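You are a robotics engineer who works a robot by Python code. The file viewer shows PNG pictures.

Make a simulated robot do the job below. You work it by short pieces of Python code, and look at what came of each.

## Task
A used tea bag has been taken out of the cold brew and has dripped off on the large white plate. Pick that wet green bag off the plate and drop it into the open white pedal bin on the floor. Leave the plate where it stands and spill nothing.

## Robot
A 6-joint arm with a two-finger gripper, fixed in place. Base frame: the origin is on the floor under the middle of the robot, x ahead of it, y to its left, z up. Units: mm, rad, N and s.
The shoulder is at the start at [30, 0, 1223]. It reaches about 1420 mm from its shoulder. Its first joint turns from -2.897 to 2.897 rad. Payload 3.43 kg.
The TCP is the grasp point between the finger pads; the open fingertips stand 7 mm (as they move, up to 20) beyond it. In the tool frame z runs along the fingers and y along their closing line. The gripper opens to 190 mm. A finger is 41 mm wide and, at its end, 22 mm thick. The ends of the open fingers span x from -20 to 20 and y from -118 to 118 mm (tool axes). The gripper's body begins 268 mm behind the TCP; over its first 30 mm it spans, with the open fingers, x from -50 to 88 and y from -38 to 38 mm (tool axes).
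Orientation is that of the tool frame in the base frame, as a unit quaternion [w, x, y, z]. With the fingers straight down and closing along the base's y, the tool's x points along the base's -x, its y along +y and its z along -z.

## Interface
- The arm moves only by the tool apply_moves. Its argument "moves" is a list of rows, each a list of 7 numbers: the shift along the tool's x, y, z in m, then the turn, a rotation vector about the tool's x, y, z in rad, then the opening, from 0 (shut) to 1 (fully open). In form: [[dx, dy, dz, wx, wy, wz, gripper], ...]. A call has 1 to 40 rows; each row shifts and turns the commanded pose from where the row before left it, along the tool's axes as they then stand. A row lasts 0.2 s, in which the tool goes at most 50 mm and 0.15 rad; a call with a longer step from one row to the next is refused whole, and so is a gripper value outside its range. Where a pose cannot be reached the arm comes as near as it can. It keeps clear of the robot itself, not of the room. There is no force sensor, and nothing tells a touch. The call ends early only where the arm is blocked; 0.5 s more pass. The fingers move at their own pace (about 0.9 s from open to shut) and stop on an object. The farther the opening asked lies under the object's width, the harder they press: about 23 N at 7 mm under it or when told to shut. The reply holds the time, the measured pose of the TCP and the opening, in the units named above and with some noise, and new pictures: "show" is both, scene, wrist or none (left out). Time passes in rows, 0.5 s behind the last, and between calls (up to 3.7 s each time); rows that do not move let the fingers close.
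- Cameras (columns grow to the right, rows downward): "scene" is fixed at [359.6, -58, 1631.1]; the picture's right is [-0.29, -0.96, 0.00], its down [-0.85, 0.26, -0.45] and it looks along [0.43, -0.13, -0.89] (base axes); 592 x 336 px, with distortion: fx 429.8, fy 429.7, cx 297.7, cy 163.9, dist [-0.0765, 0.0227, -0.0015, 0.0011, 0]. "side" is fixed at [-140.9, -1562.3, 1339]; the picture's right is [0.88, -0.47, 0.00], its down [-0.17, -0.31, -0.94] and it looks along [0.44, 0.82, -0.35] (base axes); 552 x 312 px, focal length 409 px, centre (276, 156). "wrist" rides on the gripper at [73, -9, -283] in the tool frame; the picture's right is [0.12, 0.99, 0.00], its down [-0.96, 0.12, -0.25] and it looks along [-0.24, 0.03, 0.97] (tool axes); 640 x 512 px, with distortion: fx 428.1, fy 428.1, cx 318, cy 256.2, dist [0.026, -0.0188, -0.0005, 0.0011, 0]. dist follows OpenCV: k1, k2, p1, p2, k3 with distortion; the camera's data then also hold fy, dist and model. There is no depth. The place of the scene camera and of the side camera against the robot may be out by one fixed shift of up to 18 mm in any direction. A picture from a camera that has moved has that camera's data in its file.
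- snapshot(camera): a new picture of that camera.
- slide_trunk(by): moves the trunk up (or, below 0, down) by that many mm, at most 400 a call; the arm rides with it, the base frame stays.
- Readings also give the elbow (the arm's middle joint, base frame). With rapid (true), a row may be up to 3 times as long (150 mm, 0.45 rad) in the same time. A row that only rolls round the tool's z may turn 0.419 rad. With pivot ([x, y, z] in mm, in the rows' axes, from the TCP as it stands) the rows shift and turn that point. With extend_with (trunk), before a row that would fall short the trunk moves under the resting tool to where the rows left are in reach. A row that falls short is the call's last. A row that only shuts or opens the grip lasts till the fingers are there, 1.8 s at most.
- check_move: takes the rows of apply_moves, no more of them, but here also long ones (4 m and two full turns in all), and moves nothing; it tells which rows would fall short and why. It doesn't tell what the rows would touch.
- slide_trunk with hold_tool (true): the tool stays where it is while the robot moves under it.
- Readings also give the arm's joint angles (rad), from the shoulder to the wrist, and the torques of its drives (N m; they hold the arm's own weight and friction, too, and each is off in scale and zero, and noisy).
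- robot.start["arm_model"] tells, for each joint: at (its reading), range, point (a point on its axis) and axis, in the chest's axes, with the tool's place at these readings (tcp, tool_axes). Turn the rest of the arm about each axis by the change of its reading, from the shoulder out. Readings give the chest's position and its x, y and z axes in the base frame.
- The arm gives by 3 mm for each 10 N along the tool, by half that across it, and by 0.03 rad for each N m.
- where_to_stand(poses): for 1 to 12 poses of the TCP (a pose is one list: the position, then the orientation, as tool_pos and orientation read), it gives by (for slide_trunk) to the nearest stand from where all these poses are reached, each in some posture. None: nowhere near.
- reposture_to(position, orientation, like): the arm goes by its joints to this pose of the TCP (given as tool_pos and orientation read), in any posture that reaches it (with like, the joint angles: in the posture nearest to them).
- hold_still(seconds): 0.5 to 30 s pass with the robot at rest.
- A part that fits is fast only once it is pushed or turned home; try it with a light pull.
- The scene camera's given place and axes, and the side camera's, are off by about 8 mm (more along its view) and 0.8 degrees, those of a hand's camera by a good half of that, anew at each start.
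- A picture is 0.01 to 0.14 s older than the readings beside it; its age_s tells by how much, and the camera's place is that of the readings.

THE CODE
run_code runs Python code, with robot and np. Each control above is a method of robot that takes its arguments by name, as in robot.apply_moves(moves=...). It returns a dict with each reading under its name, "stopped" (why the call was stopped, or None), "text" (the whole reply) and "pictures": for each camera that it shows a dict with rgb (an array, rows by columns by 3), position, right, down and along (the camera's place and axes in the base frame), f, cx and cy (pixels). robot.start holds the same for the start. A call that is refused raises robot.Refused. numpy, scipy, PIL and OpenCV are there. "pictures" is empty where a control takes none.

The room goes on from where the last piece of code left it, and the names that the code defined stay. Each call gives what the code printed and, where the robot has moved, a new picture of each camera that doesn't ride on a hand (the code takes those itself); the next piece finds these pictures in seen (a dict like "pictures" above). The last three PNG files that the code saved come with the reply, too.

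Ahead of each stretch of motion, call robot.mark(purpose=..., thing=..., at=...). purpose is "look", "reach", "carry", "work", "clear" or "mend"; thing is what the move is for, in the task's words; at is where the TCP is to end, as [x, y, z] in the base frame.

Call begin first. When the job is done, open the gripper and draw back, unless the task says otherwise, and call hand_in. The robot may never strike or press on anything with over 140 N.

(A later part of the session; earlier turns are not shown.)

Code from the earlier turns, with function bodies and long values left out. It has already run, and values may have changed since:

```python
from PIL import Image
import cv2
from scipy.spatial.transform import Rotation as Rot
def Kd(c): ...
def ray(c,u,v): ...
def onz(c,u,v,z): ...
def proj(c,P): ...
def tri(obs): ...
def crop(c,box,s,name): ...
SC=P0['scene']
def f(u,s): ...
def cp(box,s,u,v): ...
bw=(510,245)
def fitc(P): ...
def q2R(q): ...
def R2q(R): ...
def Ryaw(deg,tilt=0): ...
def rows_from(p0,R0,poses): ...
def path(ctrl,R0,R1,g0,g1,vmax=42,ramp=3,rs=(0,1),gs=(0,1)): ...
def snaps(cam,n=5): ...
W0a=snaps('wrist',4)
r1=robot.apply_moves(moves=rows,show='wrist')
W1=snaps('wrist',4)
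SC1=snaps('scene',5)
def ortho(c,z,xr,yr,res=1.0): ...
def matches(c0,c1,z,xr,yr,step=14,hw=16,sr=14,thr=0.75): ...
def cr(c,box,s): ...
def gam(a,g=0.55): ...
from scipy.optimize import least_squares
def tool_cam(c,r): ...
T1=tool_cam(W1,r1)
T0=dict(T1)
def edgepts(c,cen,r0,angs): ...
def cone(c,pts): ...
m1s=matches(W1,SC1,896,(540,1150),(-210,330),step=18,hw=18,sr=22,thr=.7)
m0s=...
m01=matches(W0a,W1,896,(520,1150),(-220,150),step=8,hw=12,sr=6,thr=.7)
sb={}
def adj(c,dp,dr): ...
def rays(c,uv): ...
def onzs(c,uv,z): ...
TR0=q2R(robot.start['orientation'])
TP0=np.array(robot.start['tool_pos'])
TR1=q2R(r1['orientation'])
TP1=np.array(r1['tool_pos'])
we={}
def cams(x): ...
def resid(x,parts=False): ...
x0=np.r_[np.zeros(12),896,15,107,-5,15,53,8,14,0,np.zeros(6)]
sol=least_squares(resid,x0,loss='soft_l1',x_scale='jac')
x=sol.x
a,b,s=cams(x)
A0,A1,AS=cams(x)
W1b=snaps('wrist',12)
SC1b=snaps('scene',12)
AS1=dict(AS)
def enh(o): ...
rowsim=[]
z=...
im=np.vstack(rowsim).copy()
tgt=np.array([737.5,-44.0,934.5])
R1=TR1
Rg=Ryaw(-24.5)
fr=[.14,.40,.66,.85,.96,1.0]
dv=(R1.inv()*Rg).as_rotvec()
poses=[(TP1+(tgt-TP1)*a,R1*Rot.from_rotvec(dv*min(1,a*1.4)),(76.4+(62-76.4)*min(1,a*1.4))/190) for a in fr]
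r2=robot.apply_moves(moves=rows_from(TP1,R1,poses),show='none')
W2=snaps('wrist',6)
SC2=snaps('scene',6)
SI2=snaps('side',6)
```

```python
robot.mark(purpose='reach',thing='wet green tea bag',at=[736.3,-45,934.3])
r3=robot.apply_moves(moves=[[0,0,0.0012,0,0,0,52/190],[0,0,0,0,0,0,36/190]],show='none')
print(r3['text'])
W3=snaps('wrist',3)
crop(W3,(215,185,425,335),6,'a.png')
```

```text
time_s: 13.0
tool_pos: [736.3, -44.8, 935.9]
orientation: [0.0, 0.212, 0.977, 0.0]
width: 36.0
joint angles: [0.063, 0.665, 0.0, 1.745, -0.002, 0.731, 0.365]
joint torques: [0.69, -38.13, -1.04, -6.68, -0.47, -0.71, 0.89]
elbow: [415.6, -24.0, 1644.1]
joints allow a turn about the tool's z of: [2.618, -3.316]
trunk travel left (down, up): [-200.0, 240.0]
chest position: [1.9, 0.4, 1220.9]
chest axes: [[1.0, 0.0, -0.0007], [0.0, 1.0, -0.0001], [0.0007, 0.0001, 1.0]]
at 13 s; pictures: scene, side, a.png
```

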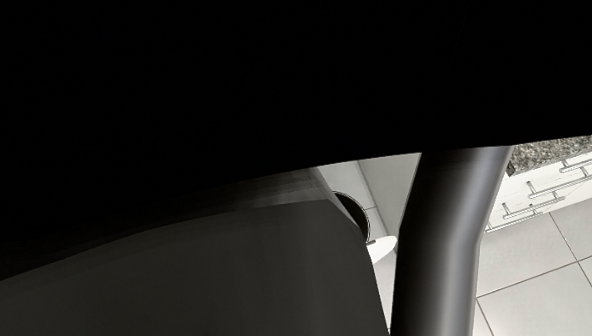

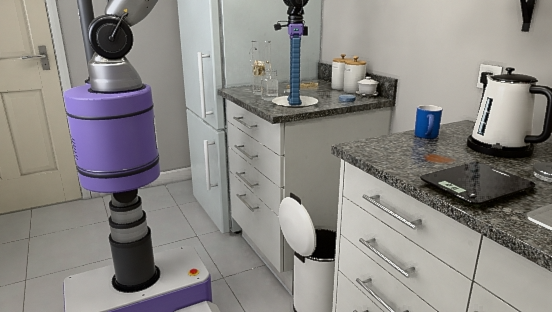

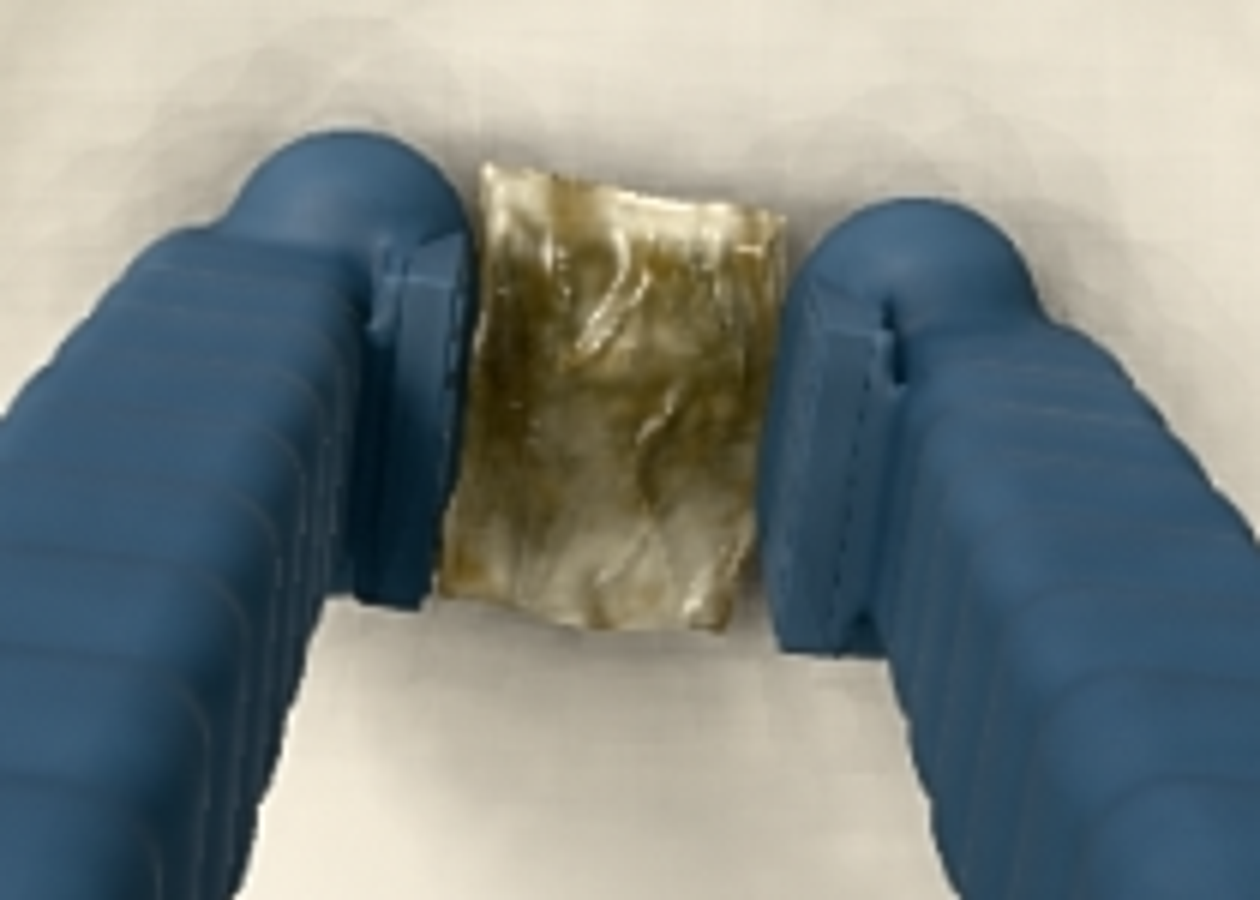

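```python
r4=robot.apply_moves(moves=[[0,0,-0.0005,0,0,0,30/190],[0,0,0,0,0,0,24/190]],show='none')
print(r4['text'])
W4=snaps('wrist',3)
crop(W4,(215,185,425,335),6,'a.png')
```

```text
time_s: 14.0
tool_pos: [735.9, -44.8, 935.9]
orientation: [0.001, 0.212, 0.977, 0.001]
width: 23.3
joint angles: [0.063, 0.665, 0.0, 1.749, 0.0, 0.728, 0.365]
joint torques: [-1.88, -39.23, -0.56, -8.23, -0.06, -0.83, 0.63]
elbow: [416.9, -20.0, 1645.2]
joints allow a turn about the tool's z of: [2.618, -3.316]
trunk travel left (down, up): [-200.0, 240.0]
chest position: [2.0, 0.3, 1220.9]
chest axes: [[1.0, 0.0, -0.0008], [0.0, 1.0, 0.0], [0.0008, 0.0, 1.0]]
at 14 s; pictures: scene, side, a.png
```

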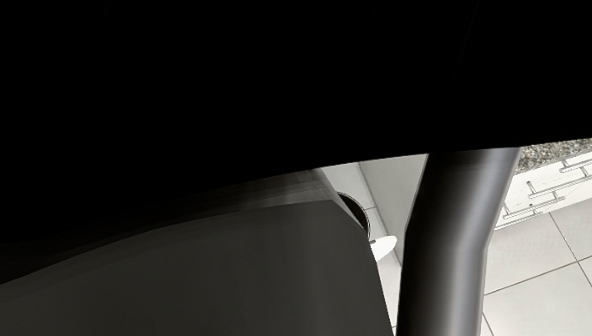

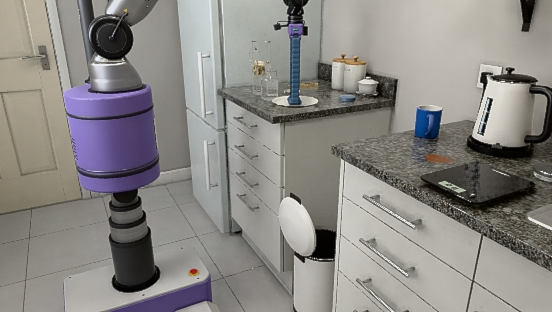

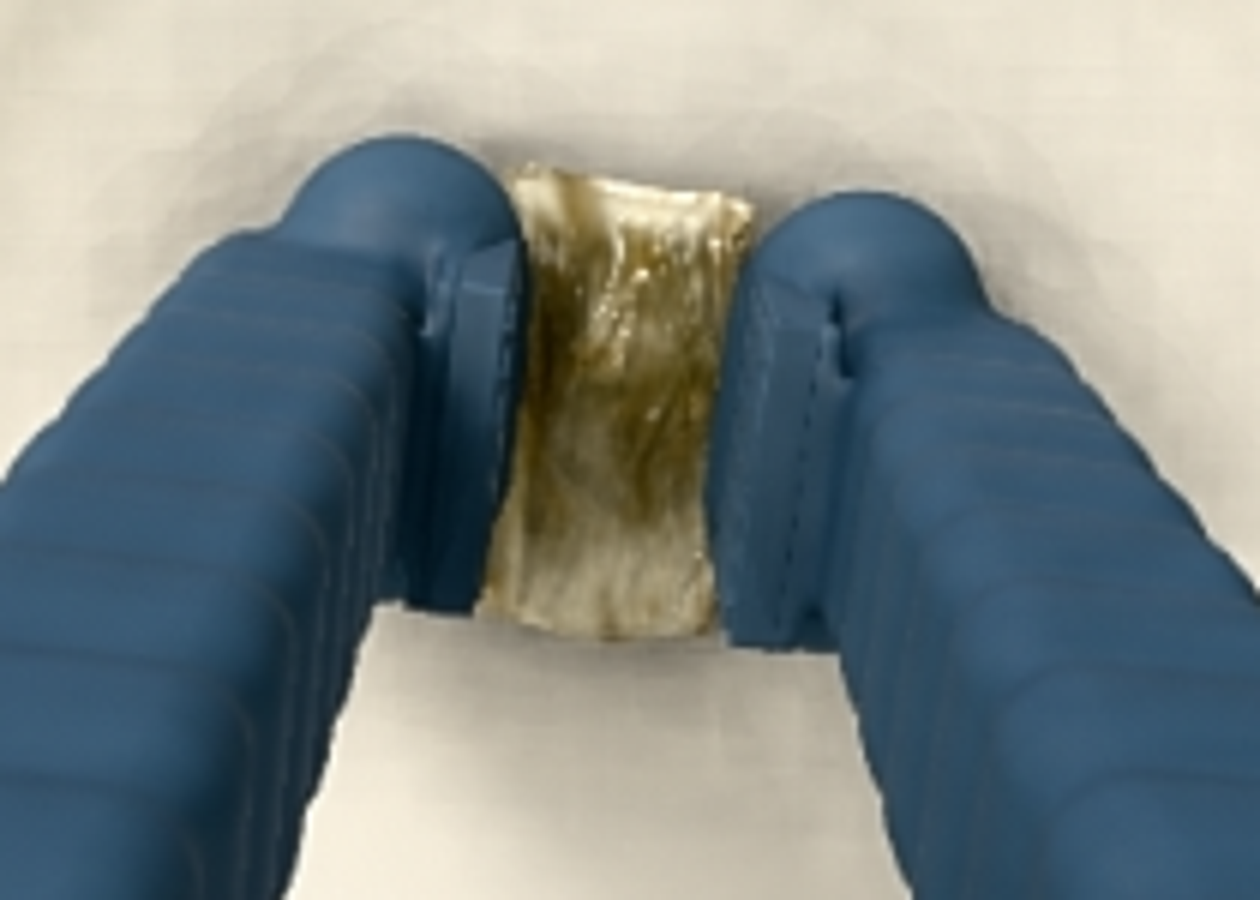

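```python
r5=robot.apply_moves(moves=[[0,0,0,0,0,0,12/190]],show='none')
print(r5['text'])
W5=snaps('wrist',3)
crop(W5,(215,185,425,335),6,'a.png')
robot.mark(purpose='carry',thing='wet green tea bag',at=[736,-45,985])
g=12/190
r6=robot.apply_moves(moves=[[0,0,-d/1000,0,0,0,g] for d in (5,13,19,13)],show='none')
print(r6['text'])
W6=snaps('wrist',3);SI6=snaps('side',5)
crop(W6,(215,185,425,335),6,'b.png');crop(SI6,(265,70,325,115),16,'c.png')
```

```text
time_s: 14.6
tool_pos: [736.1, -44.8, 936.2]
orientation: [0.001, 0.212, 0.977, 0.001]
width: 10.7
joint angles: [0.063, 0.665, 0.0, 1.749, 0.0, 0.728, 0.365]
joint torques: [-2.38, -38.56, -0.34, -7.17, 0.05, -0.93, 0.95]
elbow: [416.9, -20.0, 1645.2]
joints allow a turn about the tool's z of: [2.618, -3.316]
trunk travel left (down, up): [-200.0, 240.0]
chest position: [1.8, 0.3, 1220.9]
chest axes: [[1.0, 0.0, -0.0006], [0.0, 1.0, 0.0], [0.0006, 0.0, 1.0]]
time_s: 15.9
tool_pos: [737.8, -43.0, 983.3]
orientation: [0.001, 0.212, 0.977, 0.001]
width: 10.2
joint angles: [0.061, 0.613, 0.0, 1.716, -0.002, 0.812, 0.367]
joint torques: [-2.38, -42.1, -0.25, -8.9, -0.12, -1.02, 0.65]
elbow: [392.0, -22.4, 1665.8]
joints allow a turn about the tool's z of: [2.618, -3.316]
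trunk travel left (down, up): [-200.0, 240.0]
chest position: [2.4, 0.2, 1220.9]
chest axes: [[1.0, 0.0, -0.0011], [0.0, 1.0, 0.0001], [0.0011, -0.0001, 1.0]]
at 16 s; pictures: scene, side, a.png, b.png, c.png
```

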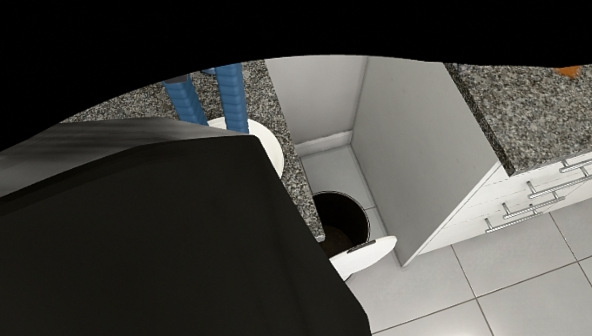

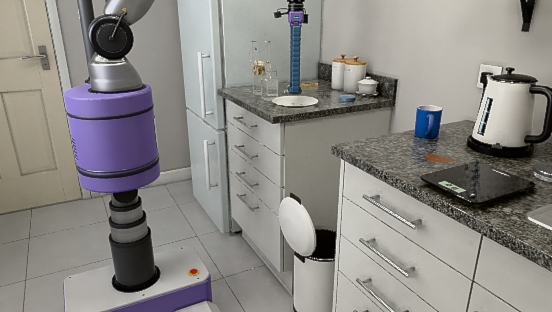

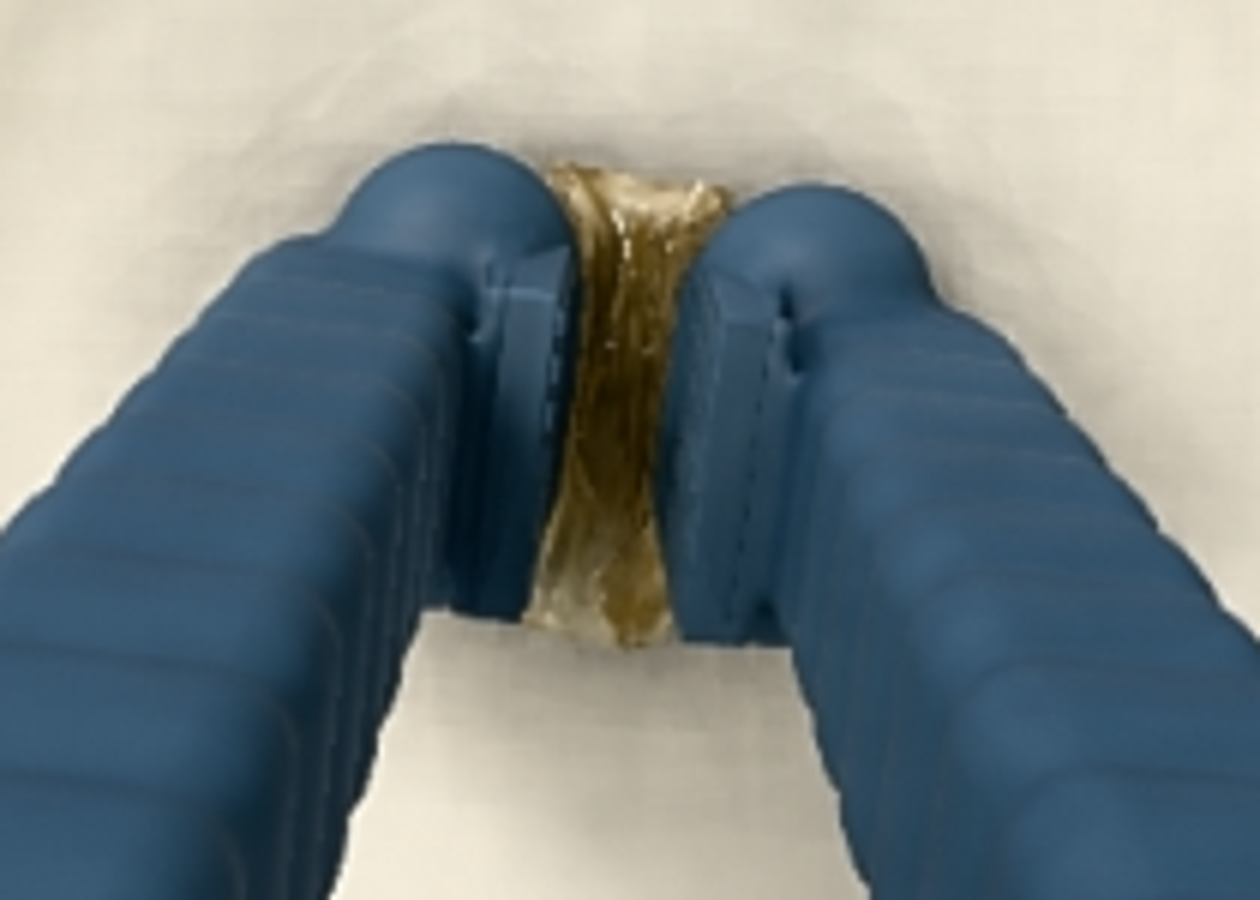

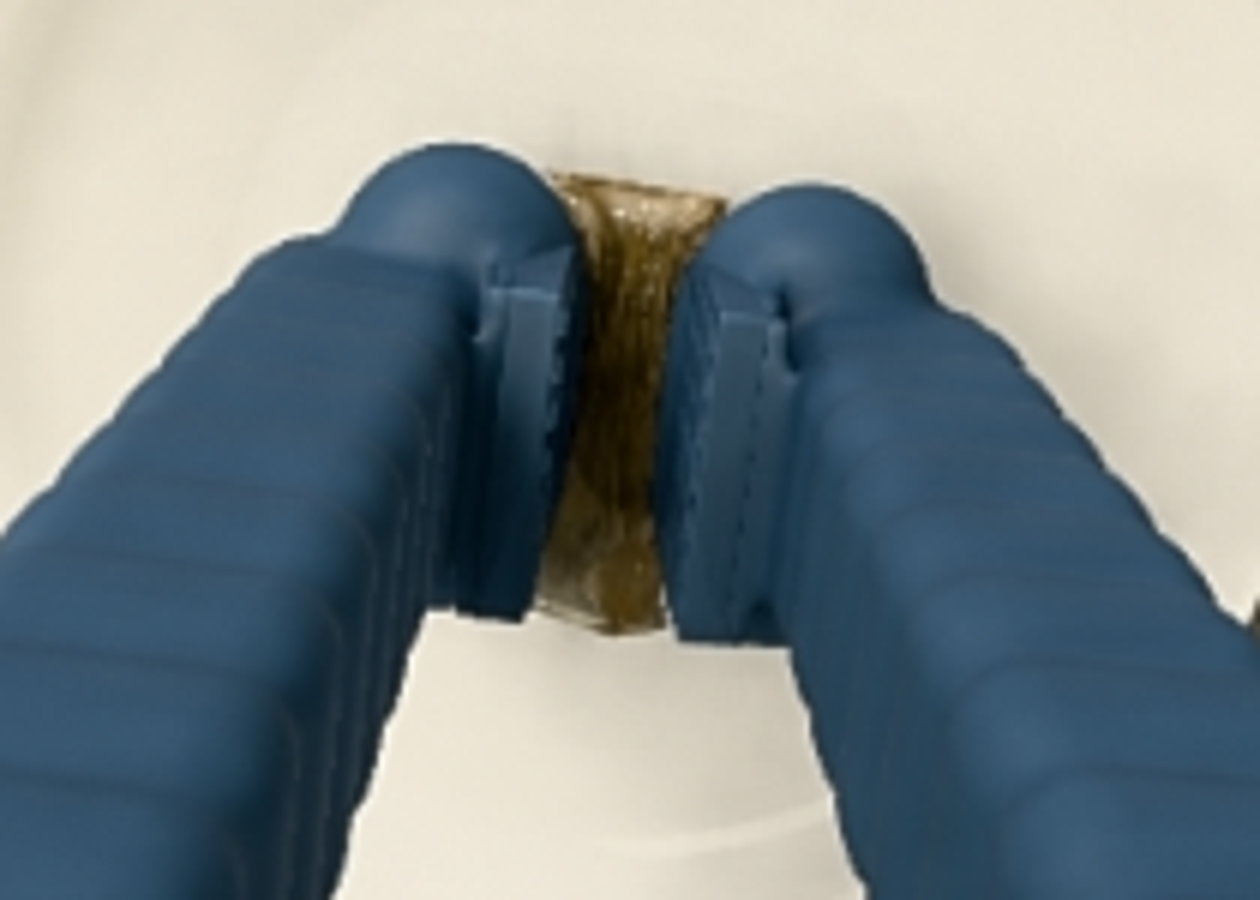

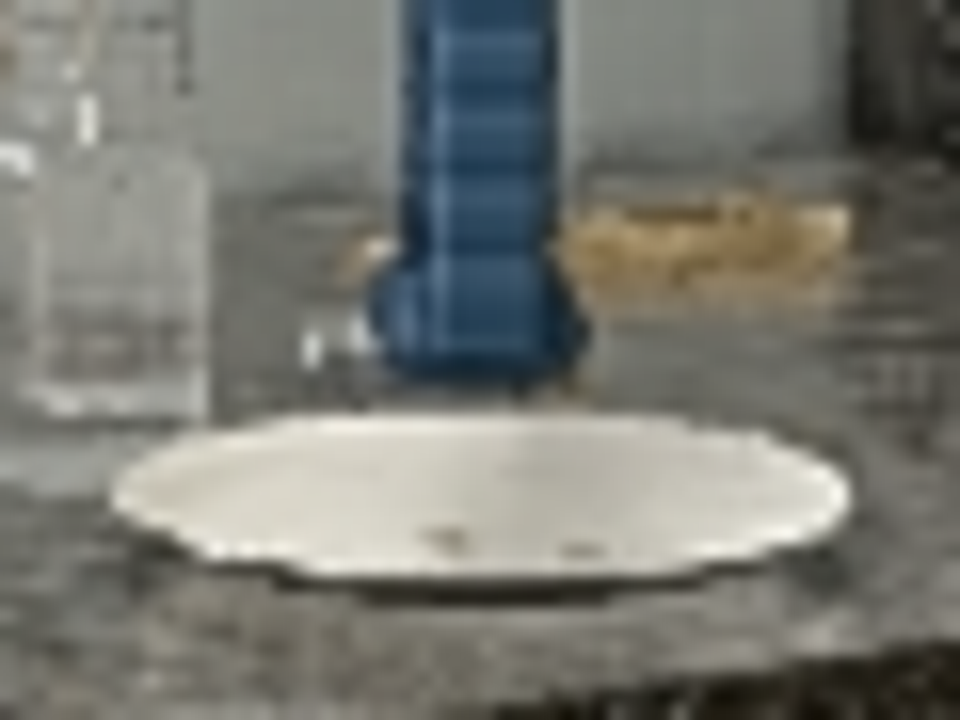

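```python
W7=snaps('wrist',3);SI7=snaps('side',5)
Image.fromarray(np.hstack([cr(W7,(270,195,370,305),6),cr(SI7,(265,70,325,114),15)])).save('a.png')
Image.fromarray(gam(cr(SI2,(255,0,340,110),9),.7)).save('b.png')
bwi=[cp((280,150),7,u,v) for u,v in [(156,560),(185,445),(270,320),(700,300),(790,440),(810,570),(740,760),(490,878),(300,830),(195,715)]]
bsc=[cp((290,175),8,u,v) for u,v in [(190,165),(320,133),(450,163),(560,250),(625,380),(630,500),(130,660),(225,712)]]
for z in (330,350,370,390): print(z,fitc(onzs(A0,bwi,z)),fitc(onzs(AS,bsc,z)))
print('lid top',tri([(AS,*cp((290,175),8,570,565)),(A0,*cp((280,150),7,583,212))]))
print('left counter edge',onz(A1,f(228,2),f(179,2),898).round(),onz(A1,f(570,2),f(1000,2),898).round())
print('right counter edge',onz(A0,f(362,2),f(312,2),898).round(),onz(A0,f(335,2),f(950,2),898).round())
```

```text
330 (array([ 747.1, -288.1]), np.float64(121.7), np.float64(1.21)) (array([ 746.3, -288.1]), np.float64(121.4), np.float64(1.01))
350 (array([ 743.5, -290.1]), np.float64(119.5), np.float64(1.19)) (array([ 740.2, -284.5]), np.float64(119.5), np.float64(0.99))
370 (array([ 739.8, -292.1]), np.float64(117.3), np.float64(1.17)) (array([ 734.2, -280.9]), np.float64(117.6), np.float64(0.98))
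390 (array([ 736.1, -294. ]), np.float64(115.1), np.float64(1.14)) (array([ 728.2, -277.2]), np.float64(115.7), np.float64(0.96))
lid top (array([ 600.6, -299.4,  588.4]), [2.4, 2.4])
left counter edge [ 566. -171.  898.] [1016. -172.  898.]
right counter edge [ 577. -556.  898.] [1032. -557.  898.]
at 16 s; pictures: a.png, b.png
```

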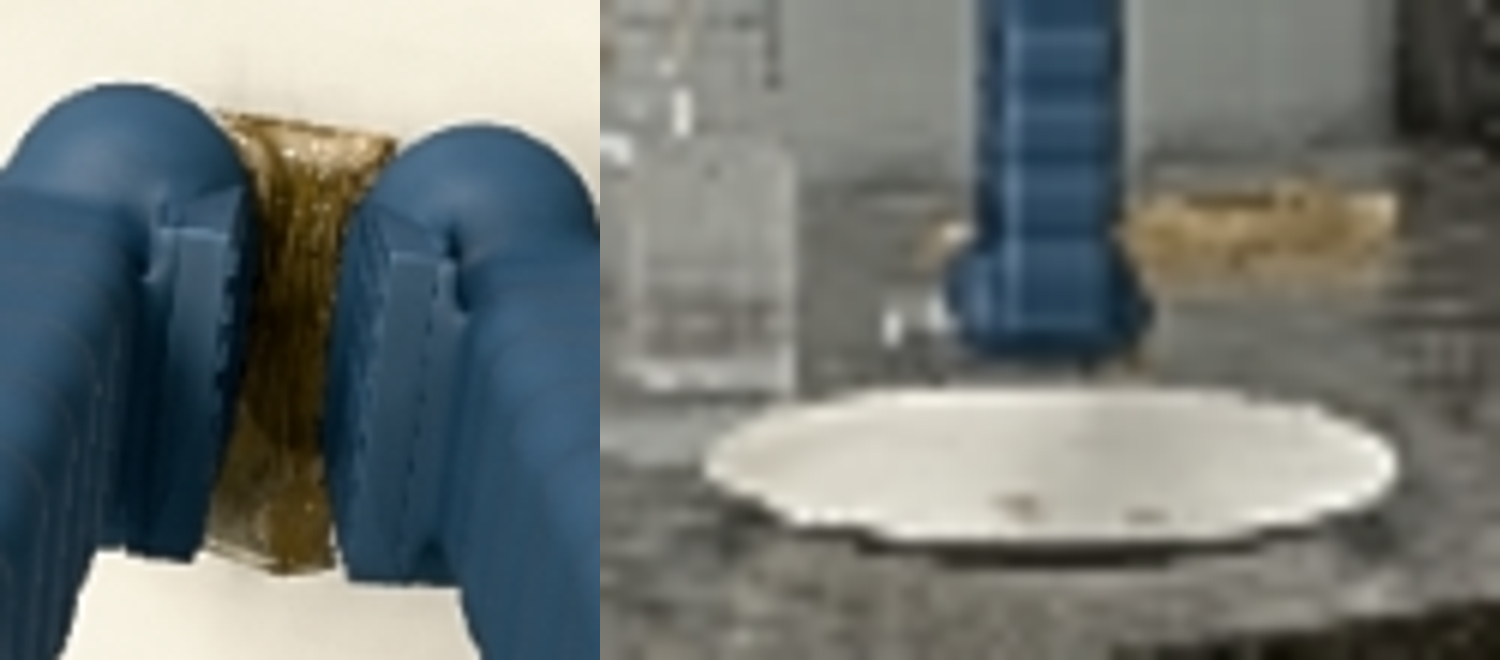

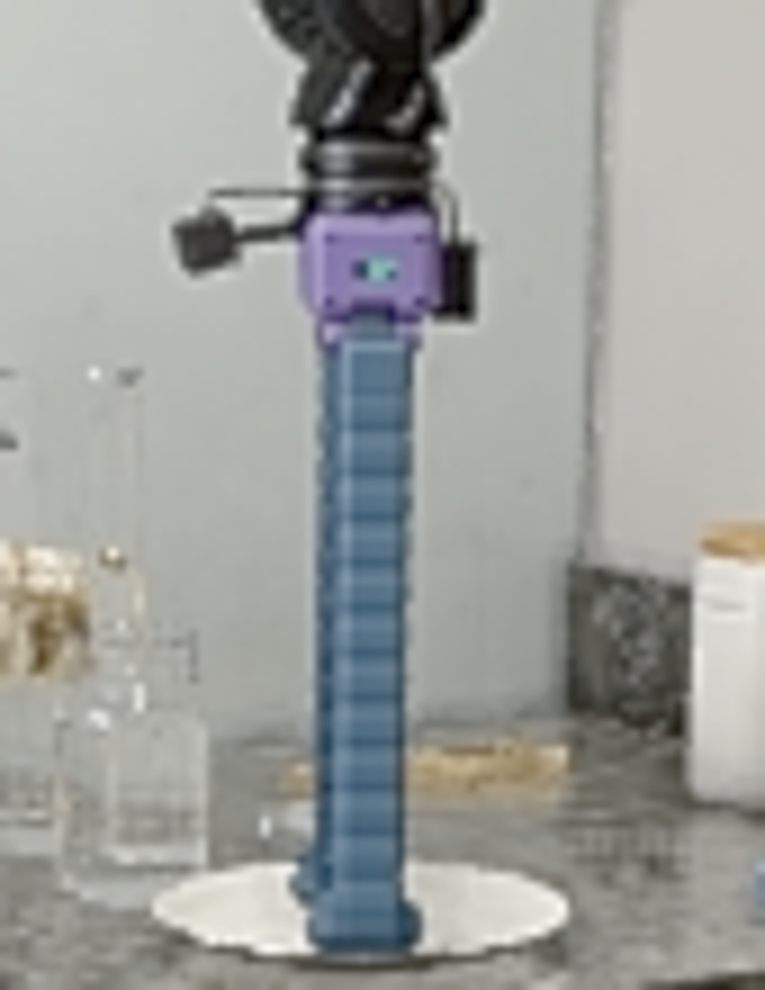

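```python
pc=np.array(r6['tool_pos']);Rc=q2R(r6['orientation'])
end=[747,-298,480]
poses=path([pc,[740,-150,1005],[745,-305,1015],[747,-300,880],[747,-299,650],end],Rc,Ryaw(-5),g,g,vmax=44,rs=(0.05,0.6))
for p,R,_ in poses: print(p.round())
rows=rows_from(pc,Rc,poses)
ck=robot.check_move(moves=rows)['text'];print(ck)
assert 'every row' in ck
robot.mark(purpose='carry',thing='wet green tea bag',at=end)
r7=robot.apply_moves(moves=rows,show='none');print(r7['text'])
W8=snaps('wrist',3)
Image.fromarray(W8['rgb']).resize((1280,1024),Image.LANCZOS).save('a.png')
SC8=snaps('scene',4);Image.fromarray(SC8['rgb']).resize((592*3,336*3),Image.LANCZOS).save('b.png')
```

```text
[738. -53. 985.]
[739. -77. 990.]
[ 739. -115.  996.]
[ 741. -158. 1001.]
[ 742. -201. 1003.]
[ 743. -243.  998.]
[ 745. -281.  978.]
[ 746. -298.  940.]
[ 746. -301.  897.]
[ 747. -301.  854.]
[ 747. -300.  811.]
[ 747. -300.  768.]
[ 747. -299.  725.]
[ 747. -299.  682.]
[ 747. -299.  639.]
[ 747. -299.  596.]
[ 747. -298.  553.]
[ 747. -298.  514.]
[ 747. -298.  490.]
[ 747. -298.  480.]
every row is in reach
time_s: 20.4
tool_pos: [744.5, -302.8, 482.2]
orientation: [-0.001, 0.044, 0.999, -0.001]
width: 11.6
joint angles: [0.4, 1.393, 0.0, 1.354, -0.005, 0.394, -0.309]
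joint torques: [-1.61, -52.81, -0.3, -5.41, -0.23, -0.79, 0.81]
elbow: [555.1, -223.1, 1279.3]
joints allow a turn about the tool's z of: [3.316, -2.618]
trunk travel left (down, up): [-200.0, 240.0]
chest position: [2.3, 0.3, 1220.9]
chest axes: [[1.0, 0.0, -0.0011], [0.0, 1.0, 0.0], [0.0011, 0.0, 1.0]]
at 20 s; pictures: scene, side, a.png, b.png
```

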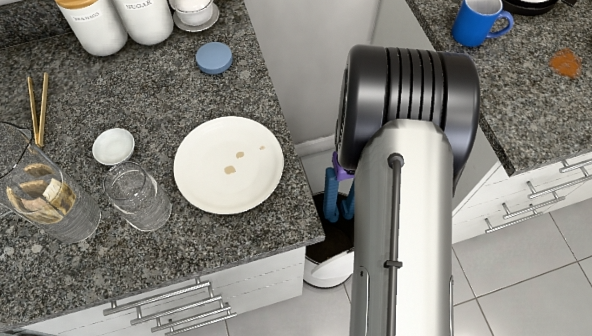

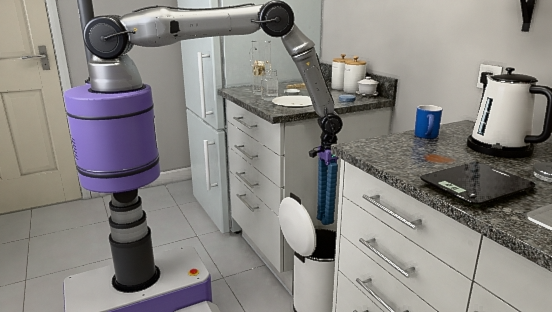

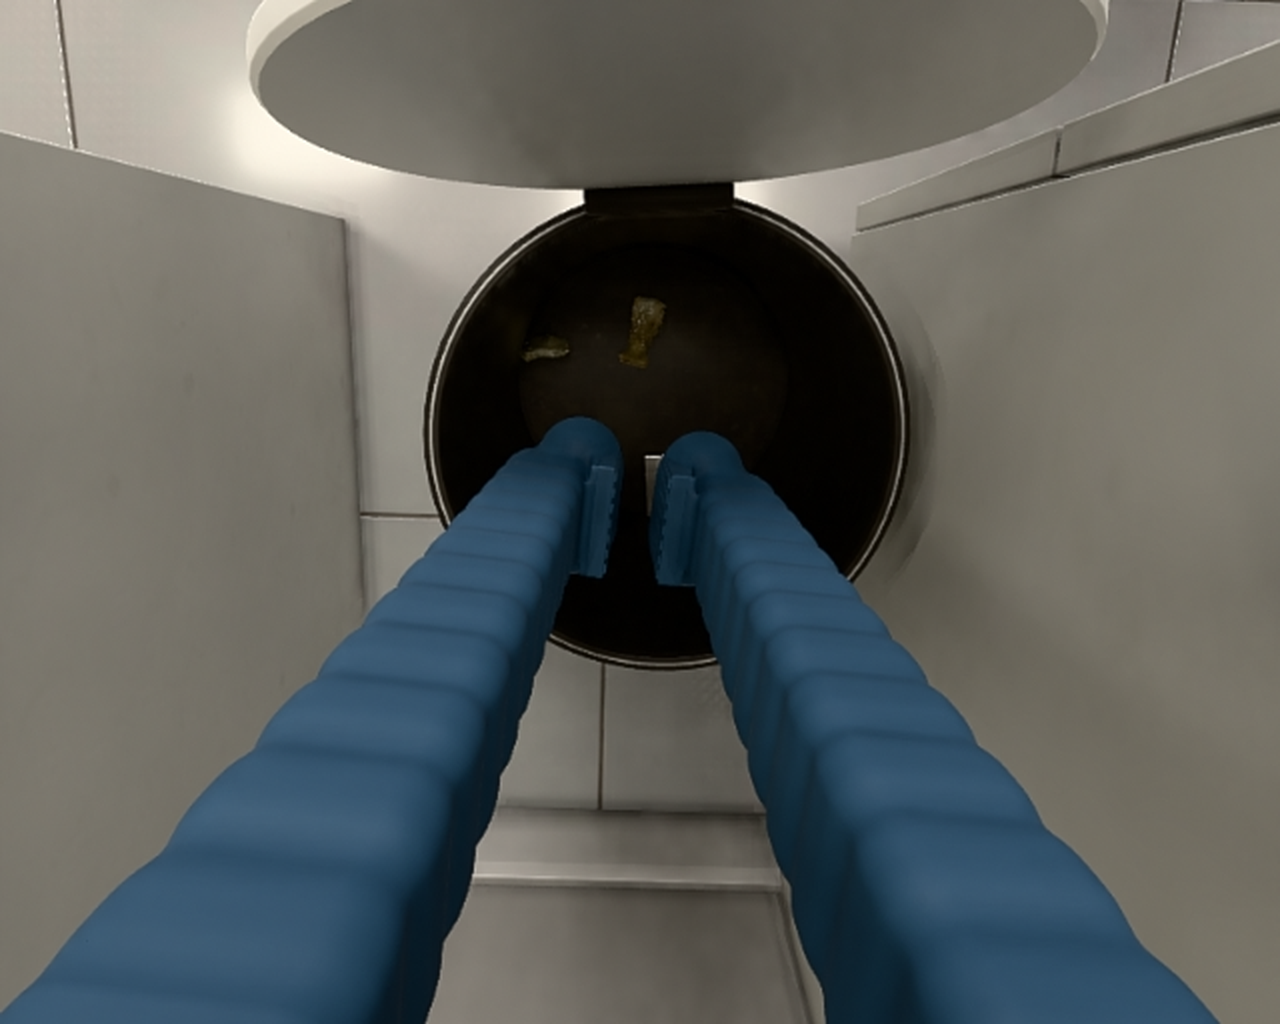

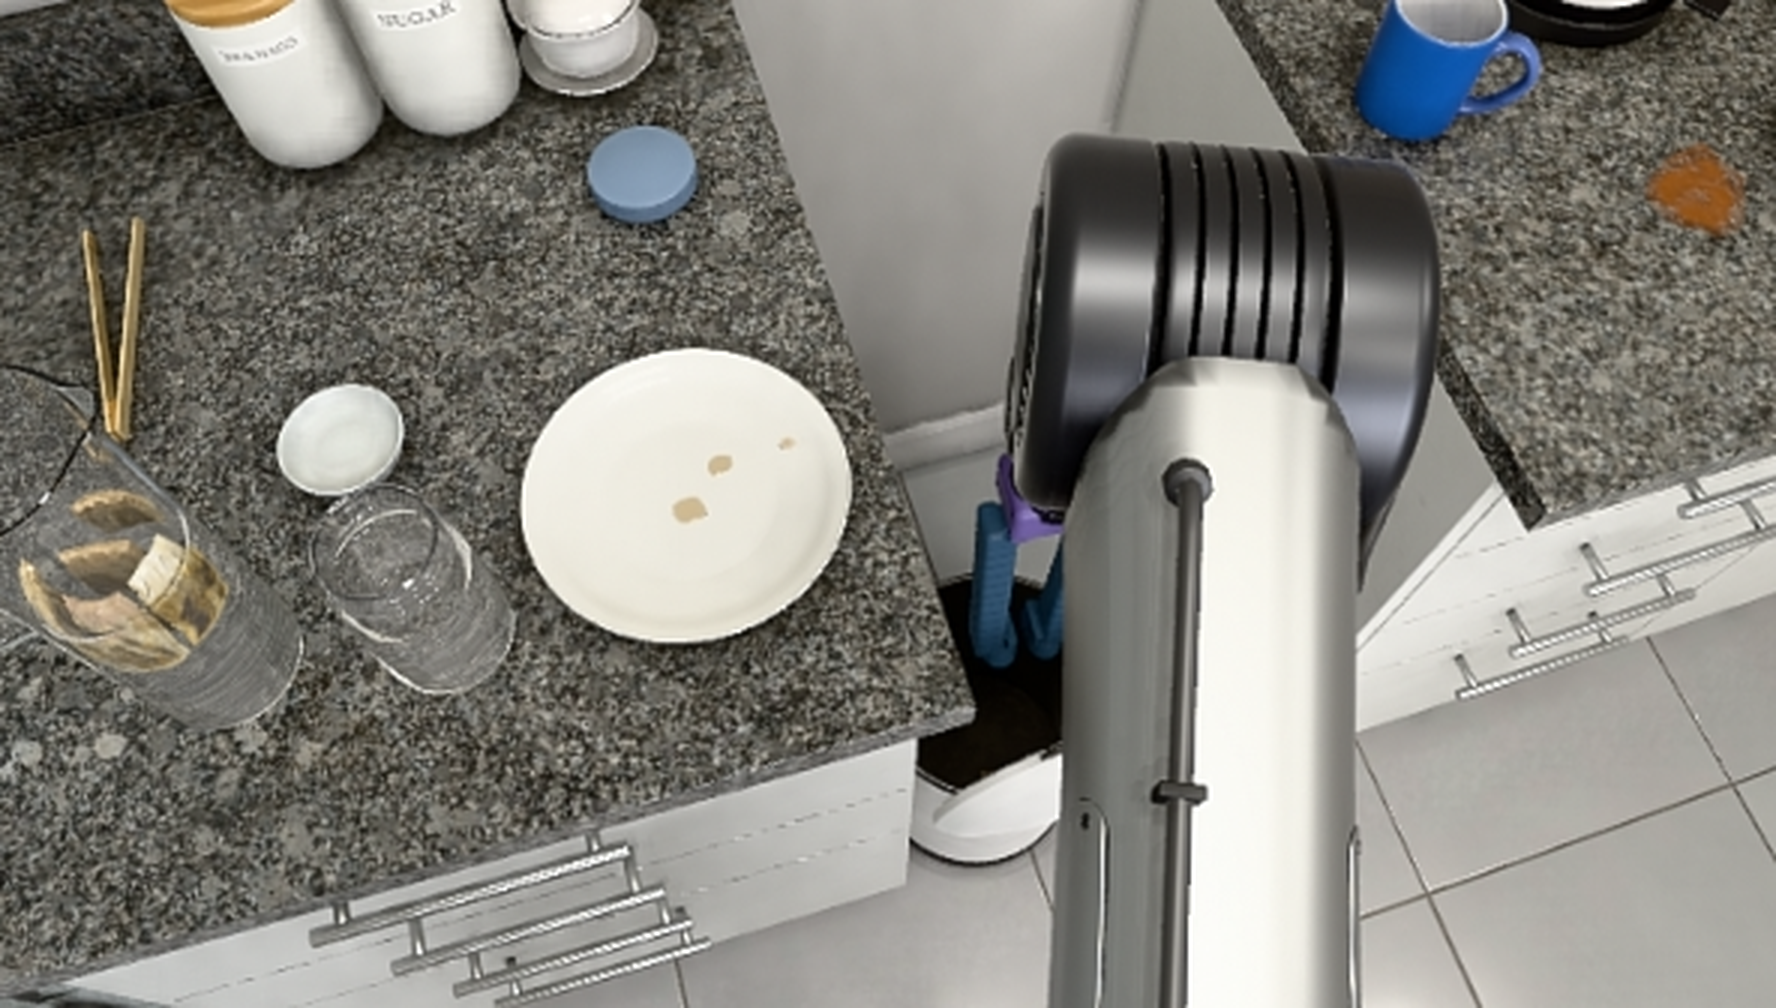

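```python
W8=snaps('wrist',10)
A8=adj(W8,q2R(r7['orientation']).apply(x[0:3]),q2R(r7['orientation']).apply(x[3:6]))
Image.fromarray(gam(np.hstack([ortho(c,15,(610,880),(-425,-155),0.4) for c in (A0,A8)]),.45)).save('a.png')
Image.fromarray(gam(cr(W8,(250,130,370,210),10),.5)).save('b.png')
e1=onz(A8,f(650,2),f(298,2),20);e2=onz(A8,f(633,2),f(366,2),20);print(e1.round(),e2.round(),np.linalg.norm(e1-e2))
Image.fromarray(np.hstack([cr(SC1,(165,105,335,255),4),cr(SC8,(165,105,335,255),4)])).save('c.png')
```

```text
[ 674. -293.   20.] [ 731. -306.   20.] 58.414934495389865
at 20 s; pictures: a.png, b.png, c.png
```

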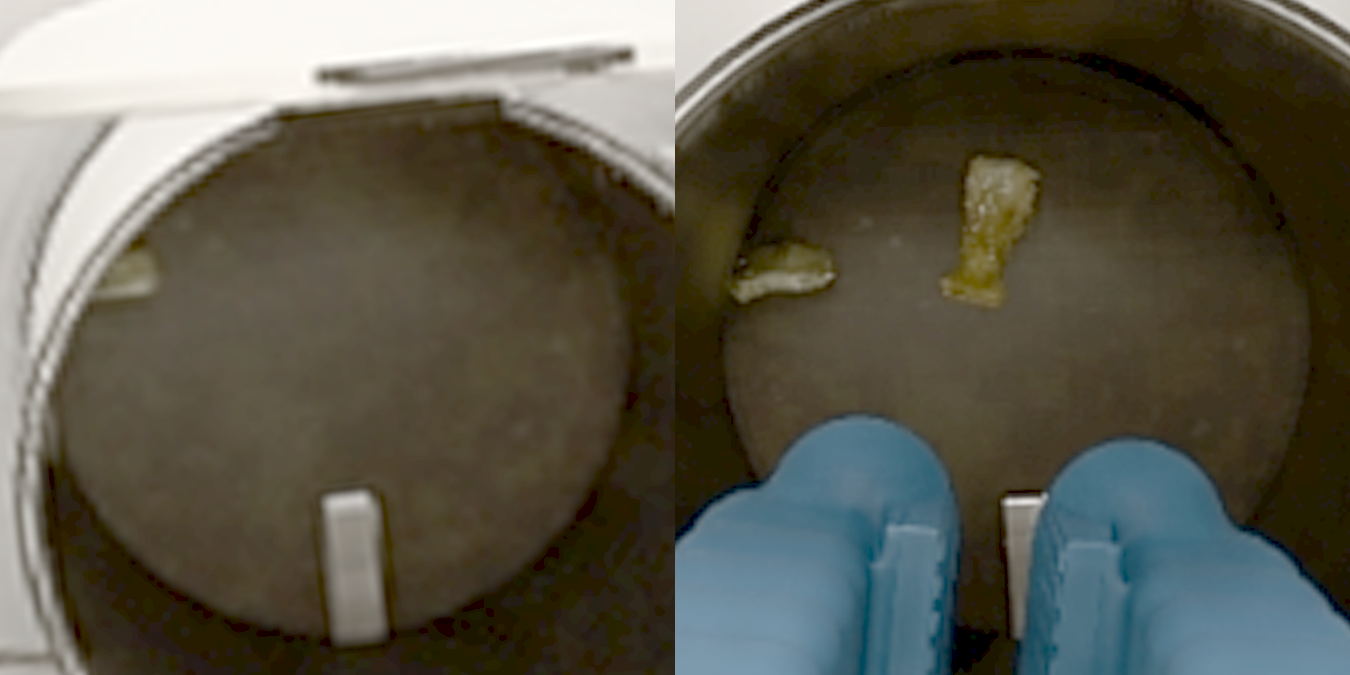

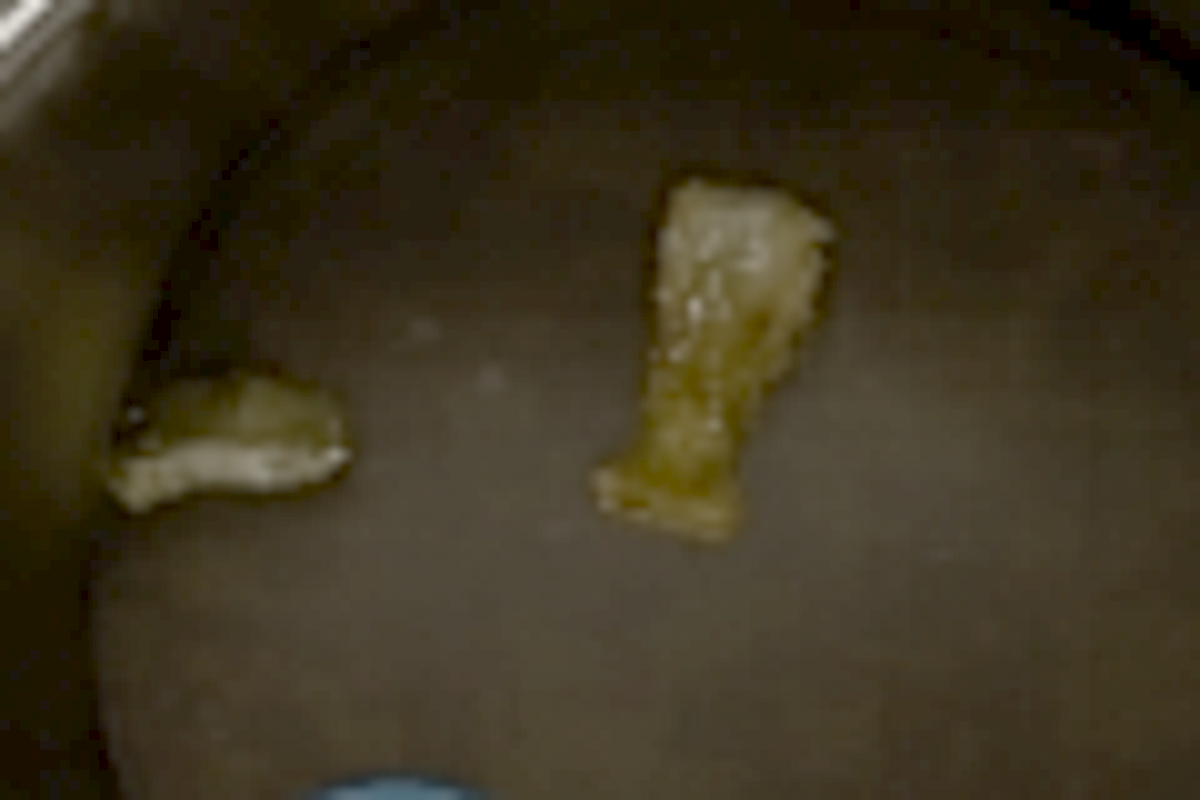

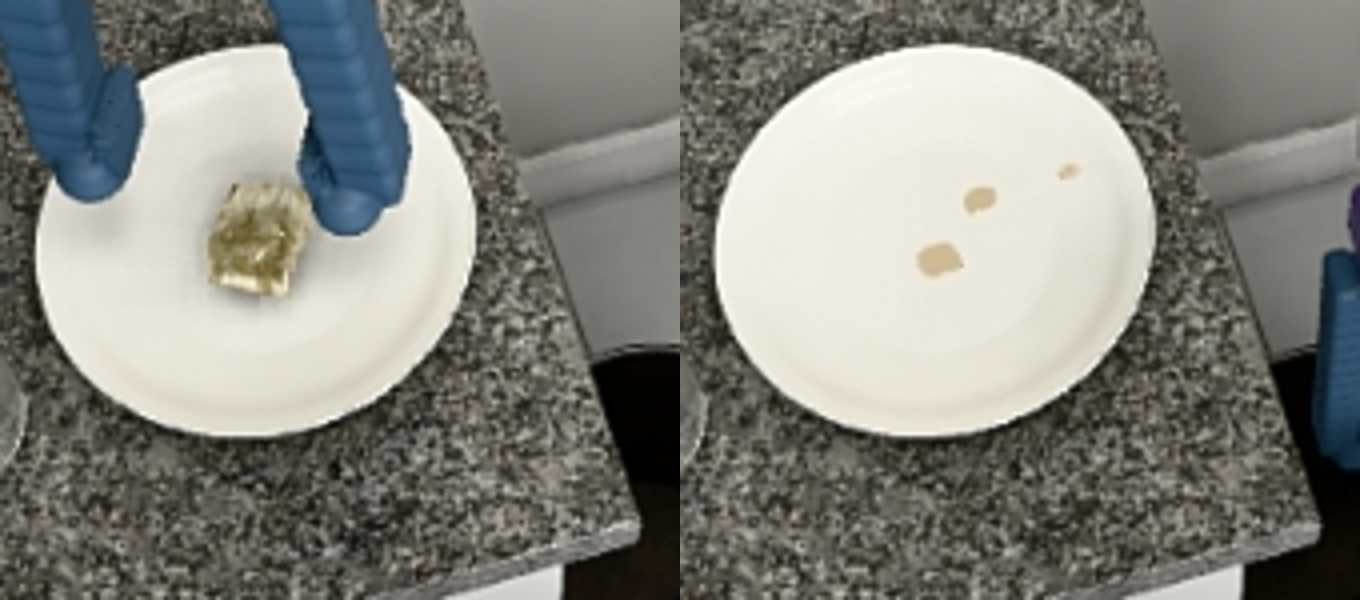

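```python
pc=np.array(r7['tool_pos']);Rc=q2R(r7['orientation'])
end=[715,-360,1050]
ps_=path([pc,[744,-330,650],[738,-360,850],end],Rc,Rc,g,1,vmax=46)
poses=[(p,R,float(np.interp(p[2],[482,600,880,1040],[g,.3,.5,1]))) for p,R,_ in ps_]
rows=rows_from(pc,Rc,poses)
ck=robot.check_move(moves=rows)['text'];print(ck);assert 'every row' in ck
robot.mark(purpose='clear',thing='white pedal bin',at=end)
r8=robot.apply_moves(moves=rows,show='none');print(r8['text'])
W9=snaps('wrist',6);SC9=snaps('scene',4)
Image.fromarray(gam(W9['rgb'],.7)).resize((1280,1024),Image.LANCZOS).save('a.png')
Image.fromarray(np.vstack([cr(SC,(0,0,592,336),2),cr(SC9,(0,0,592,336),2)])).save('b.png')
```

```text
every row is in reach
time_s: 24.0
tool_pos: [715.7, -358.2, 1049.4]
orientation: [0.0, 0.043, 0.999, -0.004]
width: 189.8
joint angles: [0.478, 0.649, 0.0, 1.464, -0.009, 1.026, -0.386]
joint torques: [-1.68, -40.69, -0.49, -11.55, -0.3, -1.03, 0.81]
elbow: [366.6, -175.3, 1647.4]
joints allow a turn about the tool's z of: [3.316, -2.618]
trunk travel left (down, up): [-200.0, 240.0]
chest position: [2.0, 0.3, 1220.9]
chest axes: [[1.0, 0.0, -0.0008], [0.0, 1.0, 0.0], [0.0008, 0.0, 1.0]]
at 24 s; pictures: scene, side, a.png, b.png
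```

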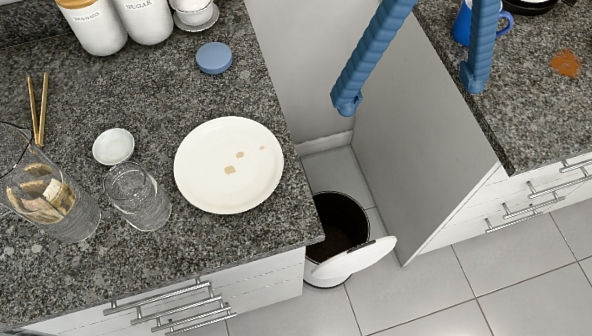

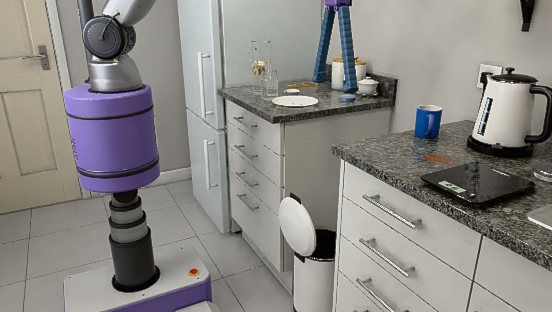

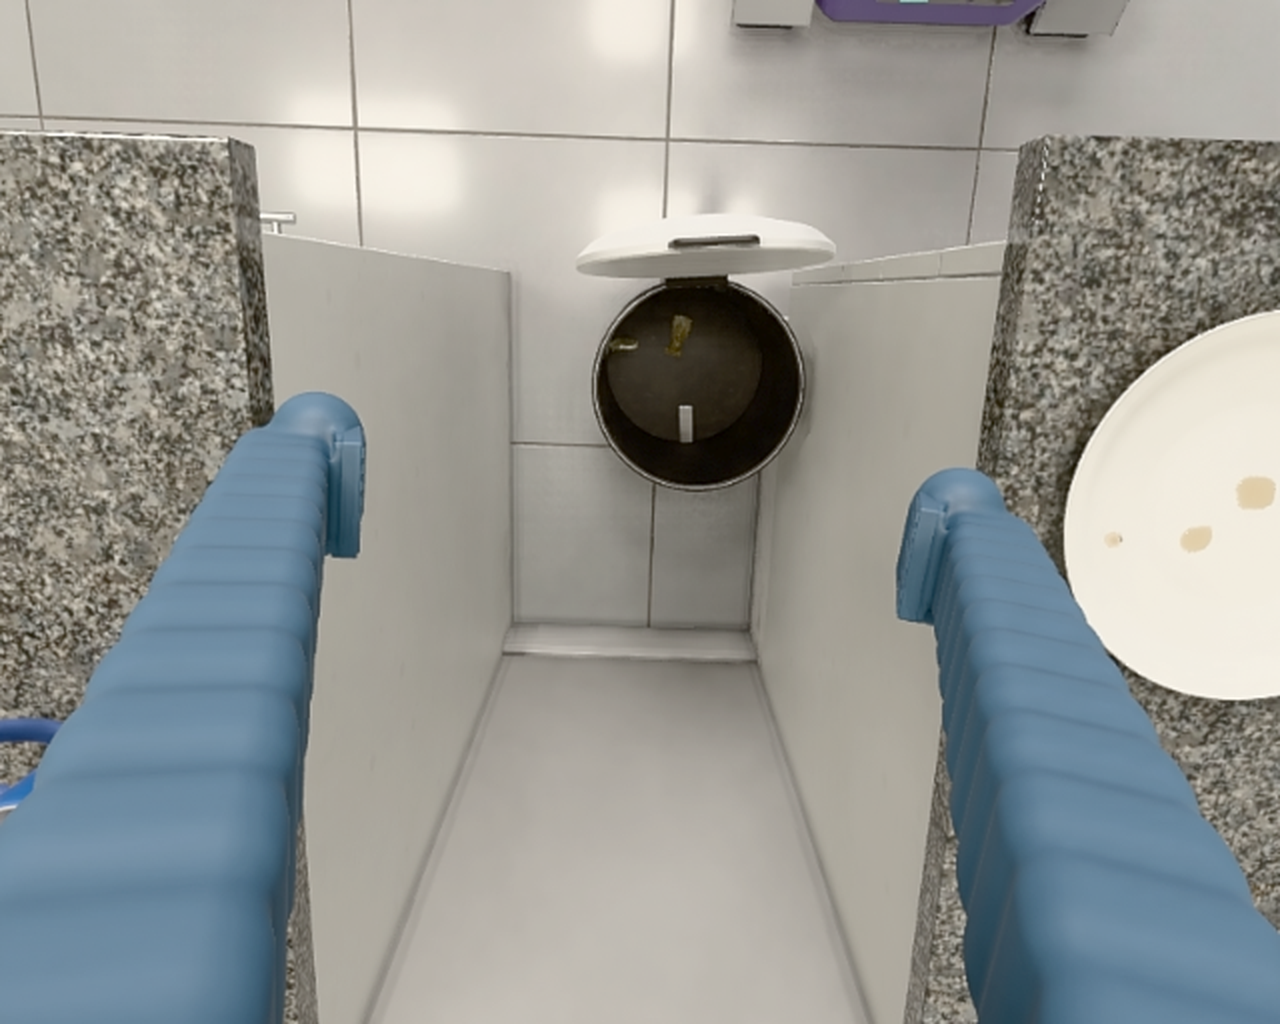

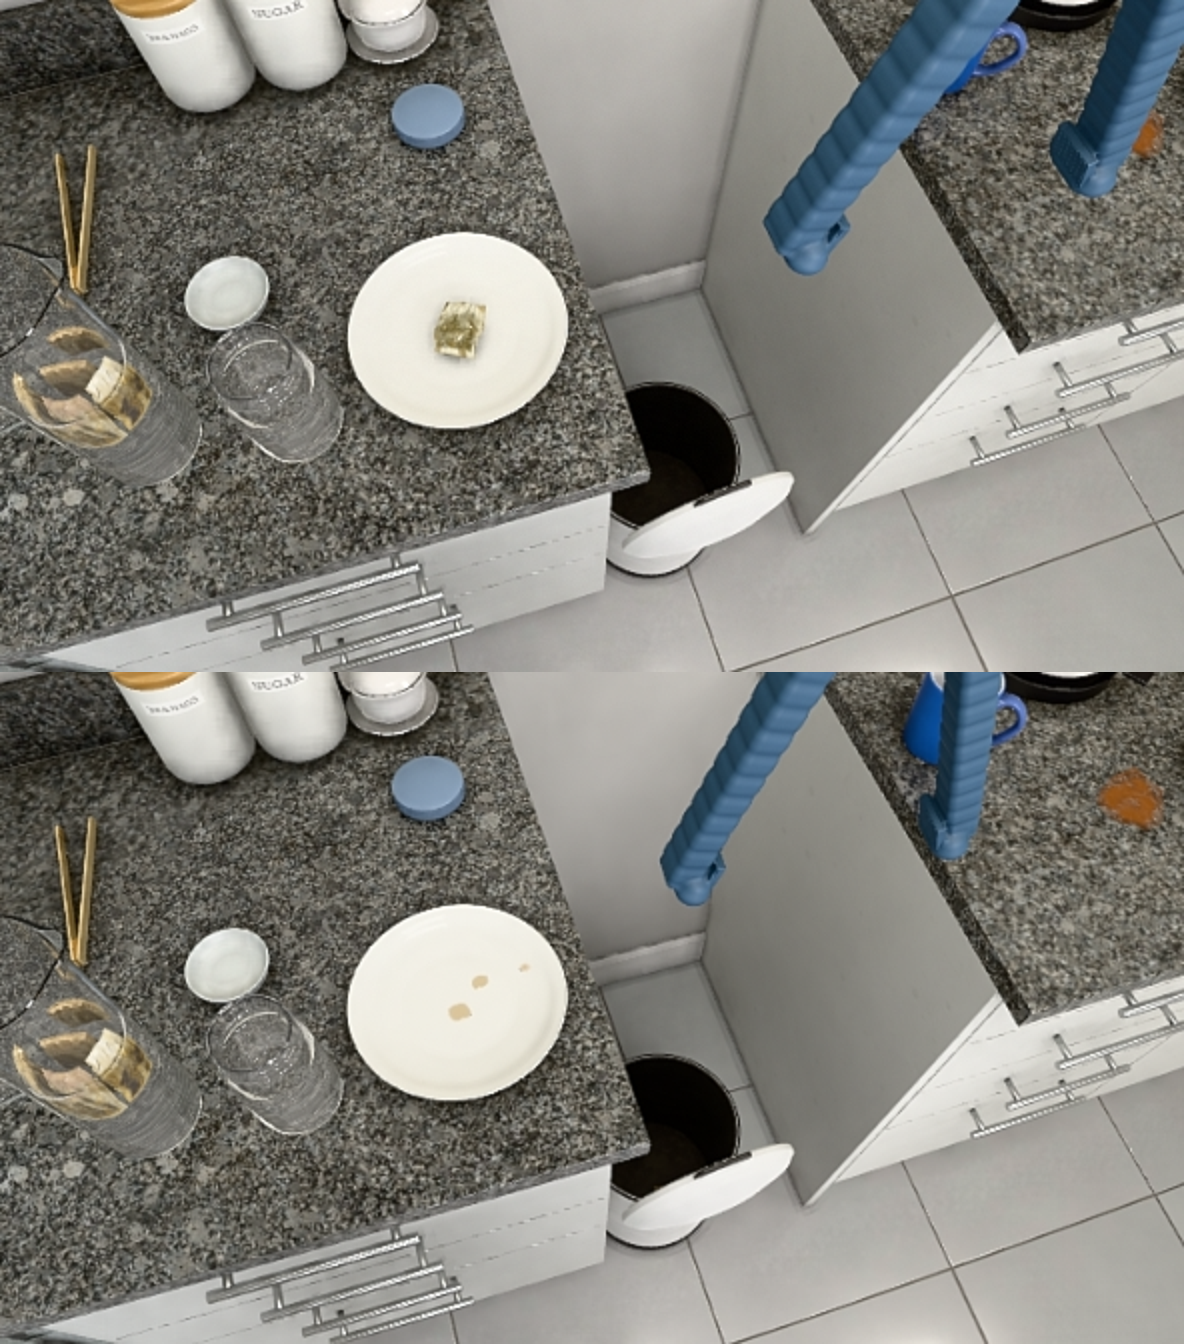

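Request:
hand_in()

```text
Handed in.
```

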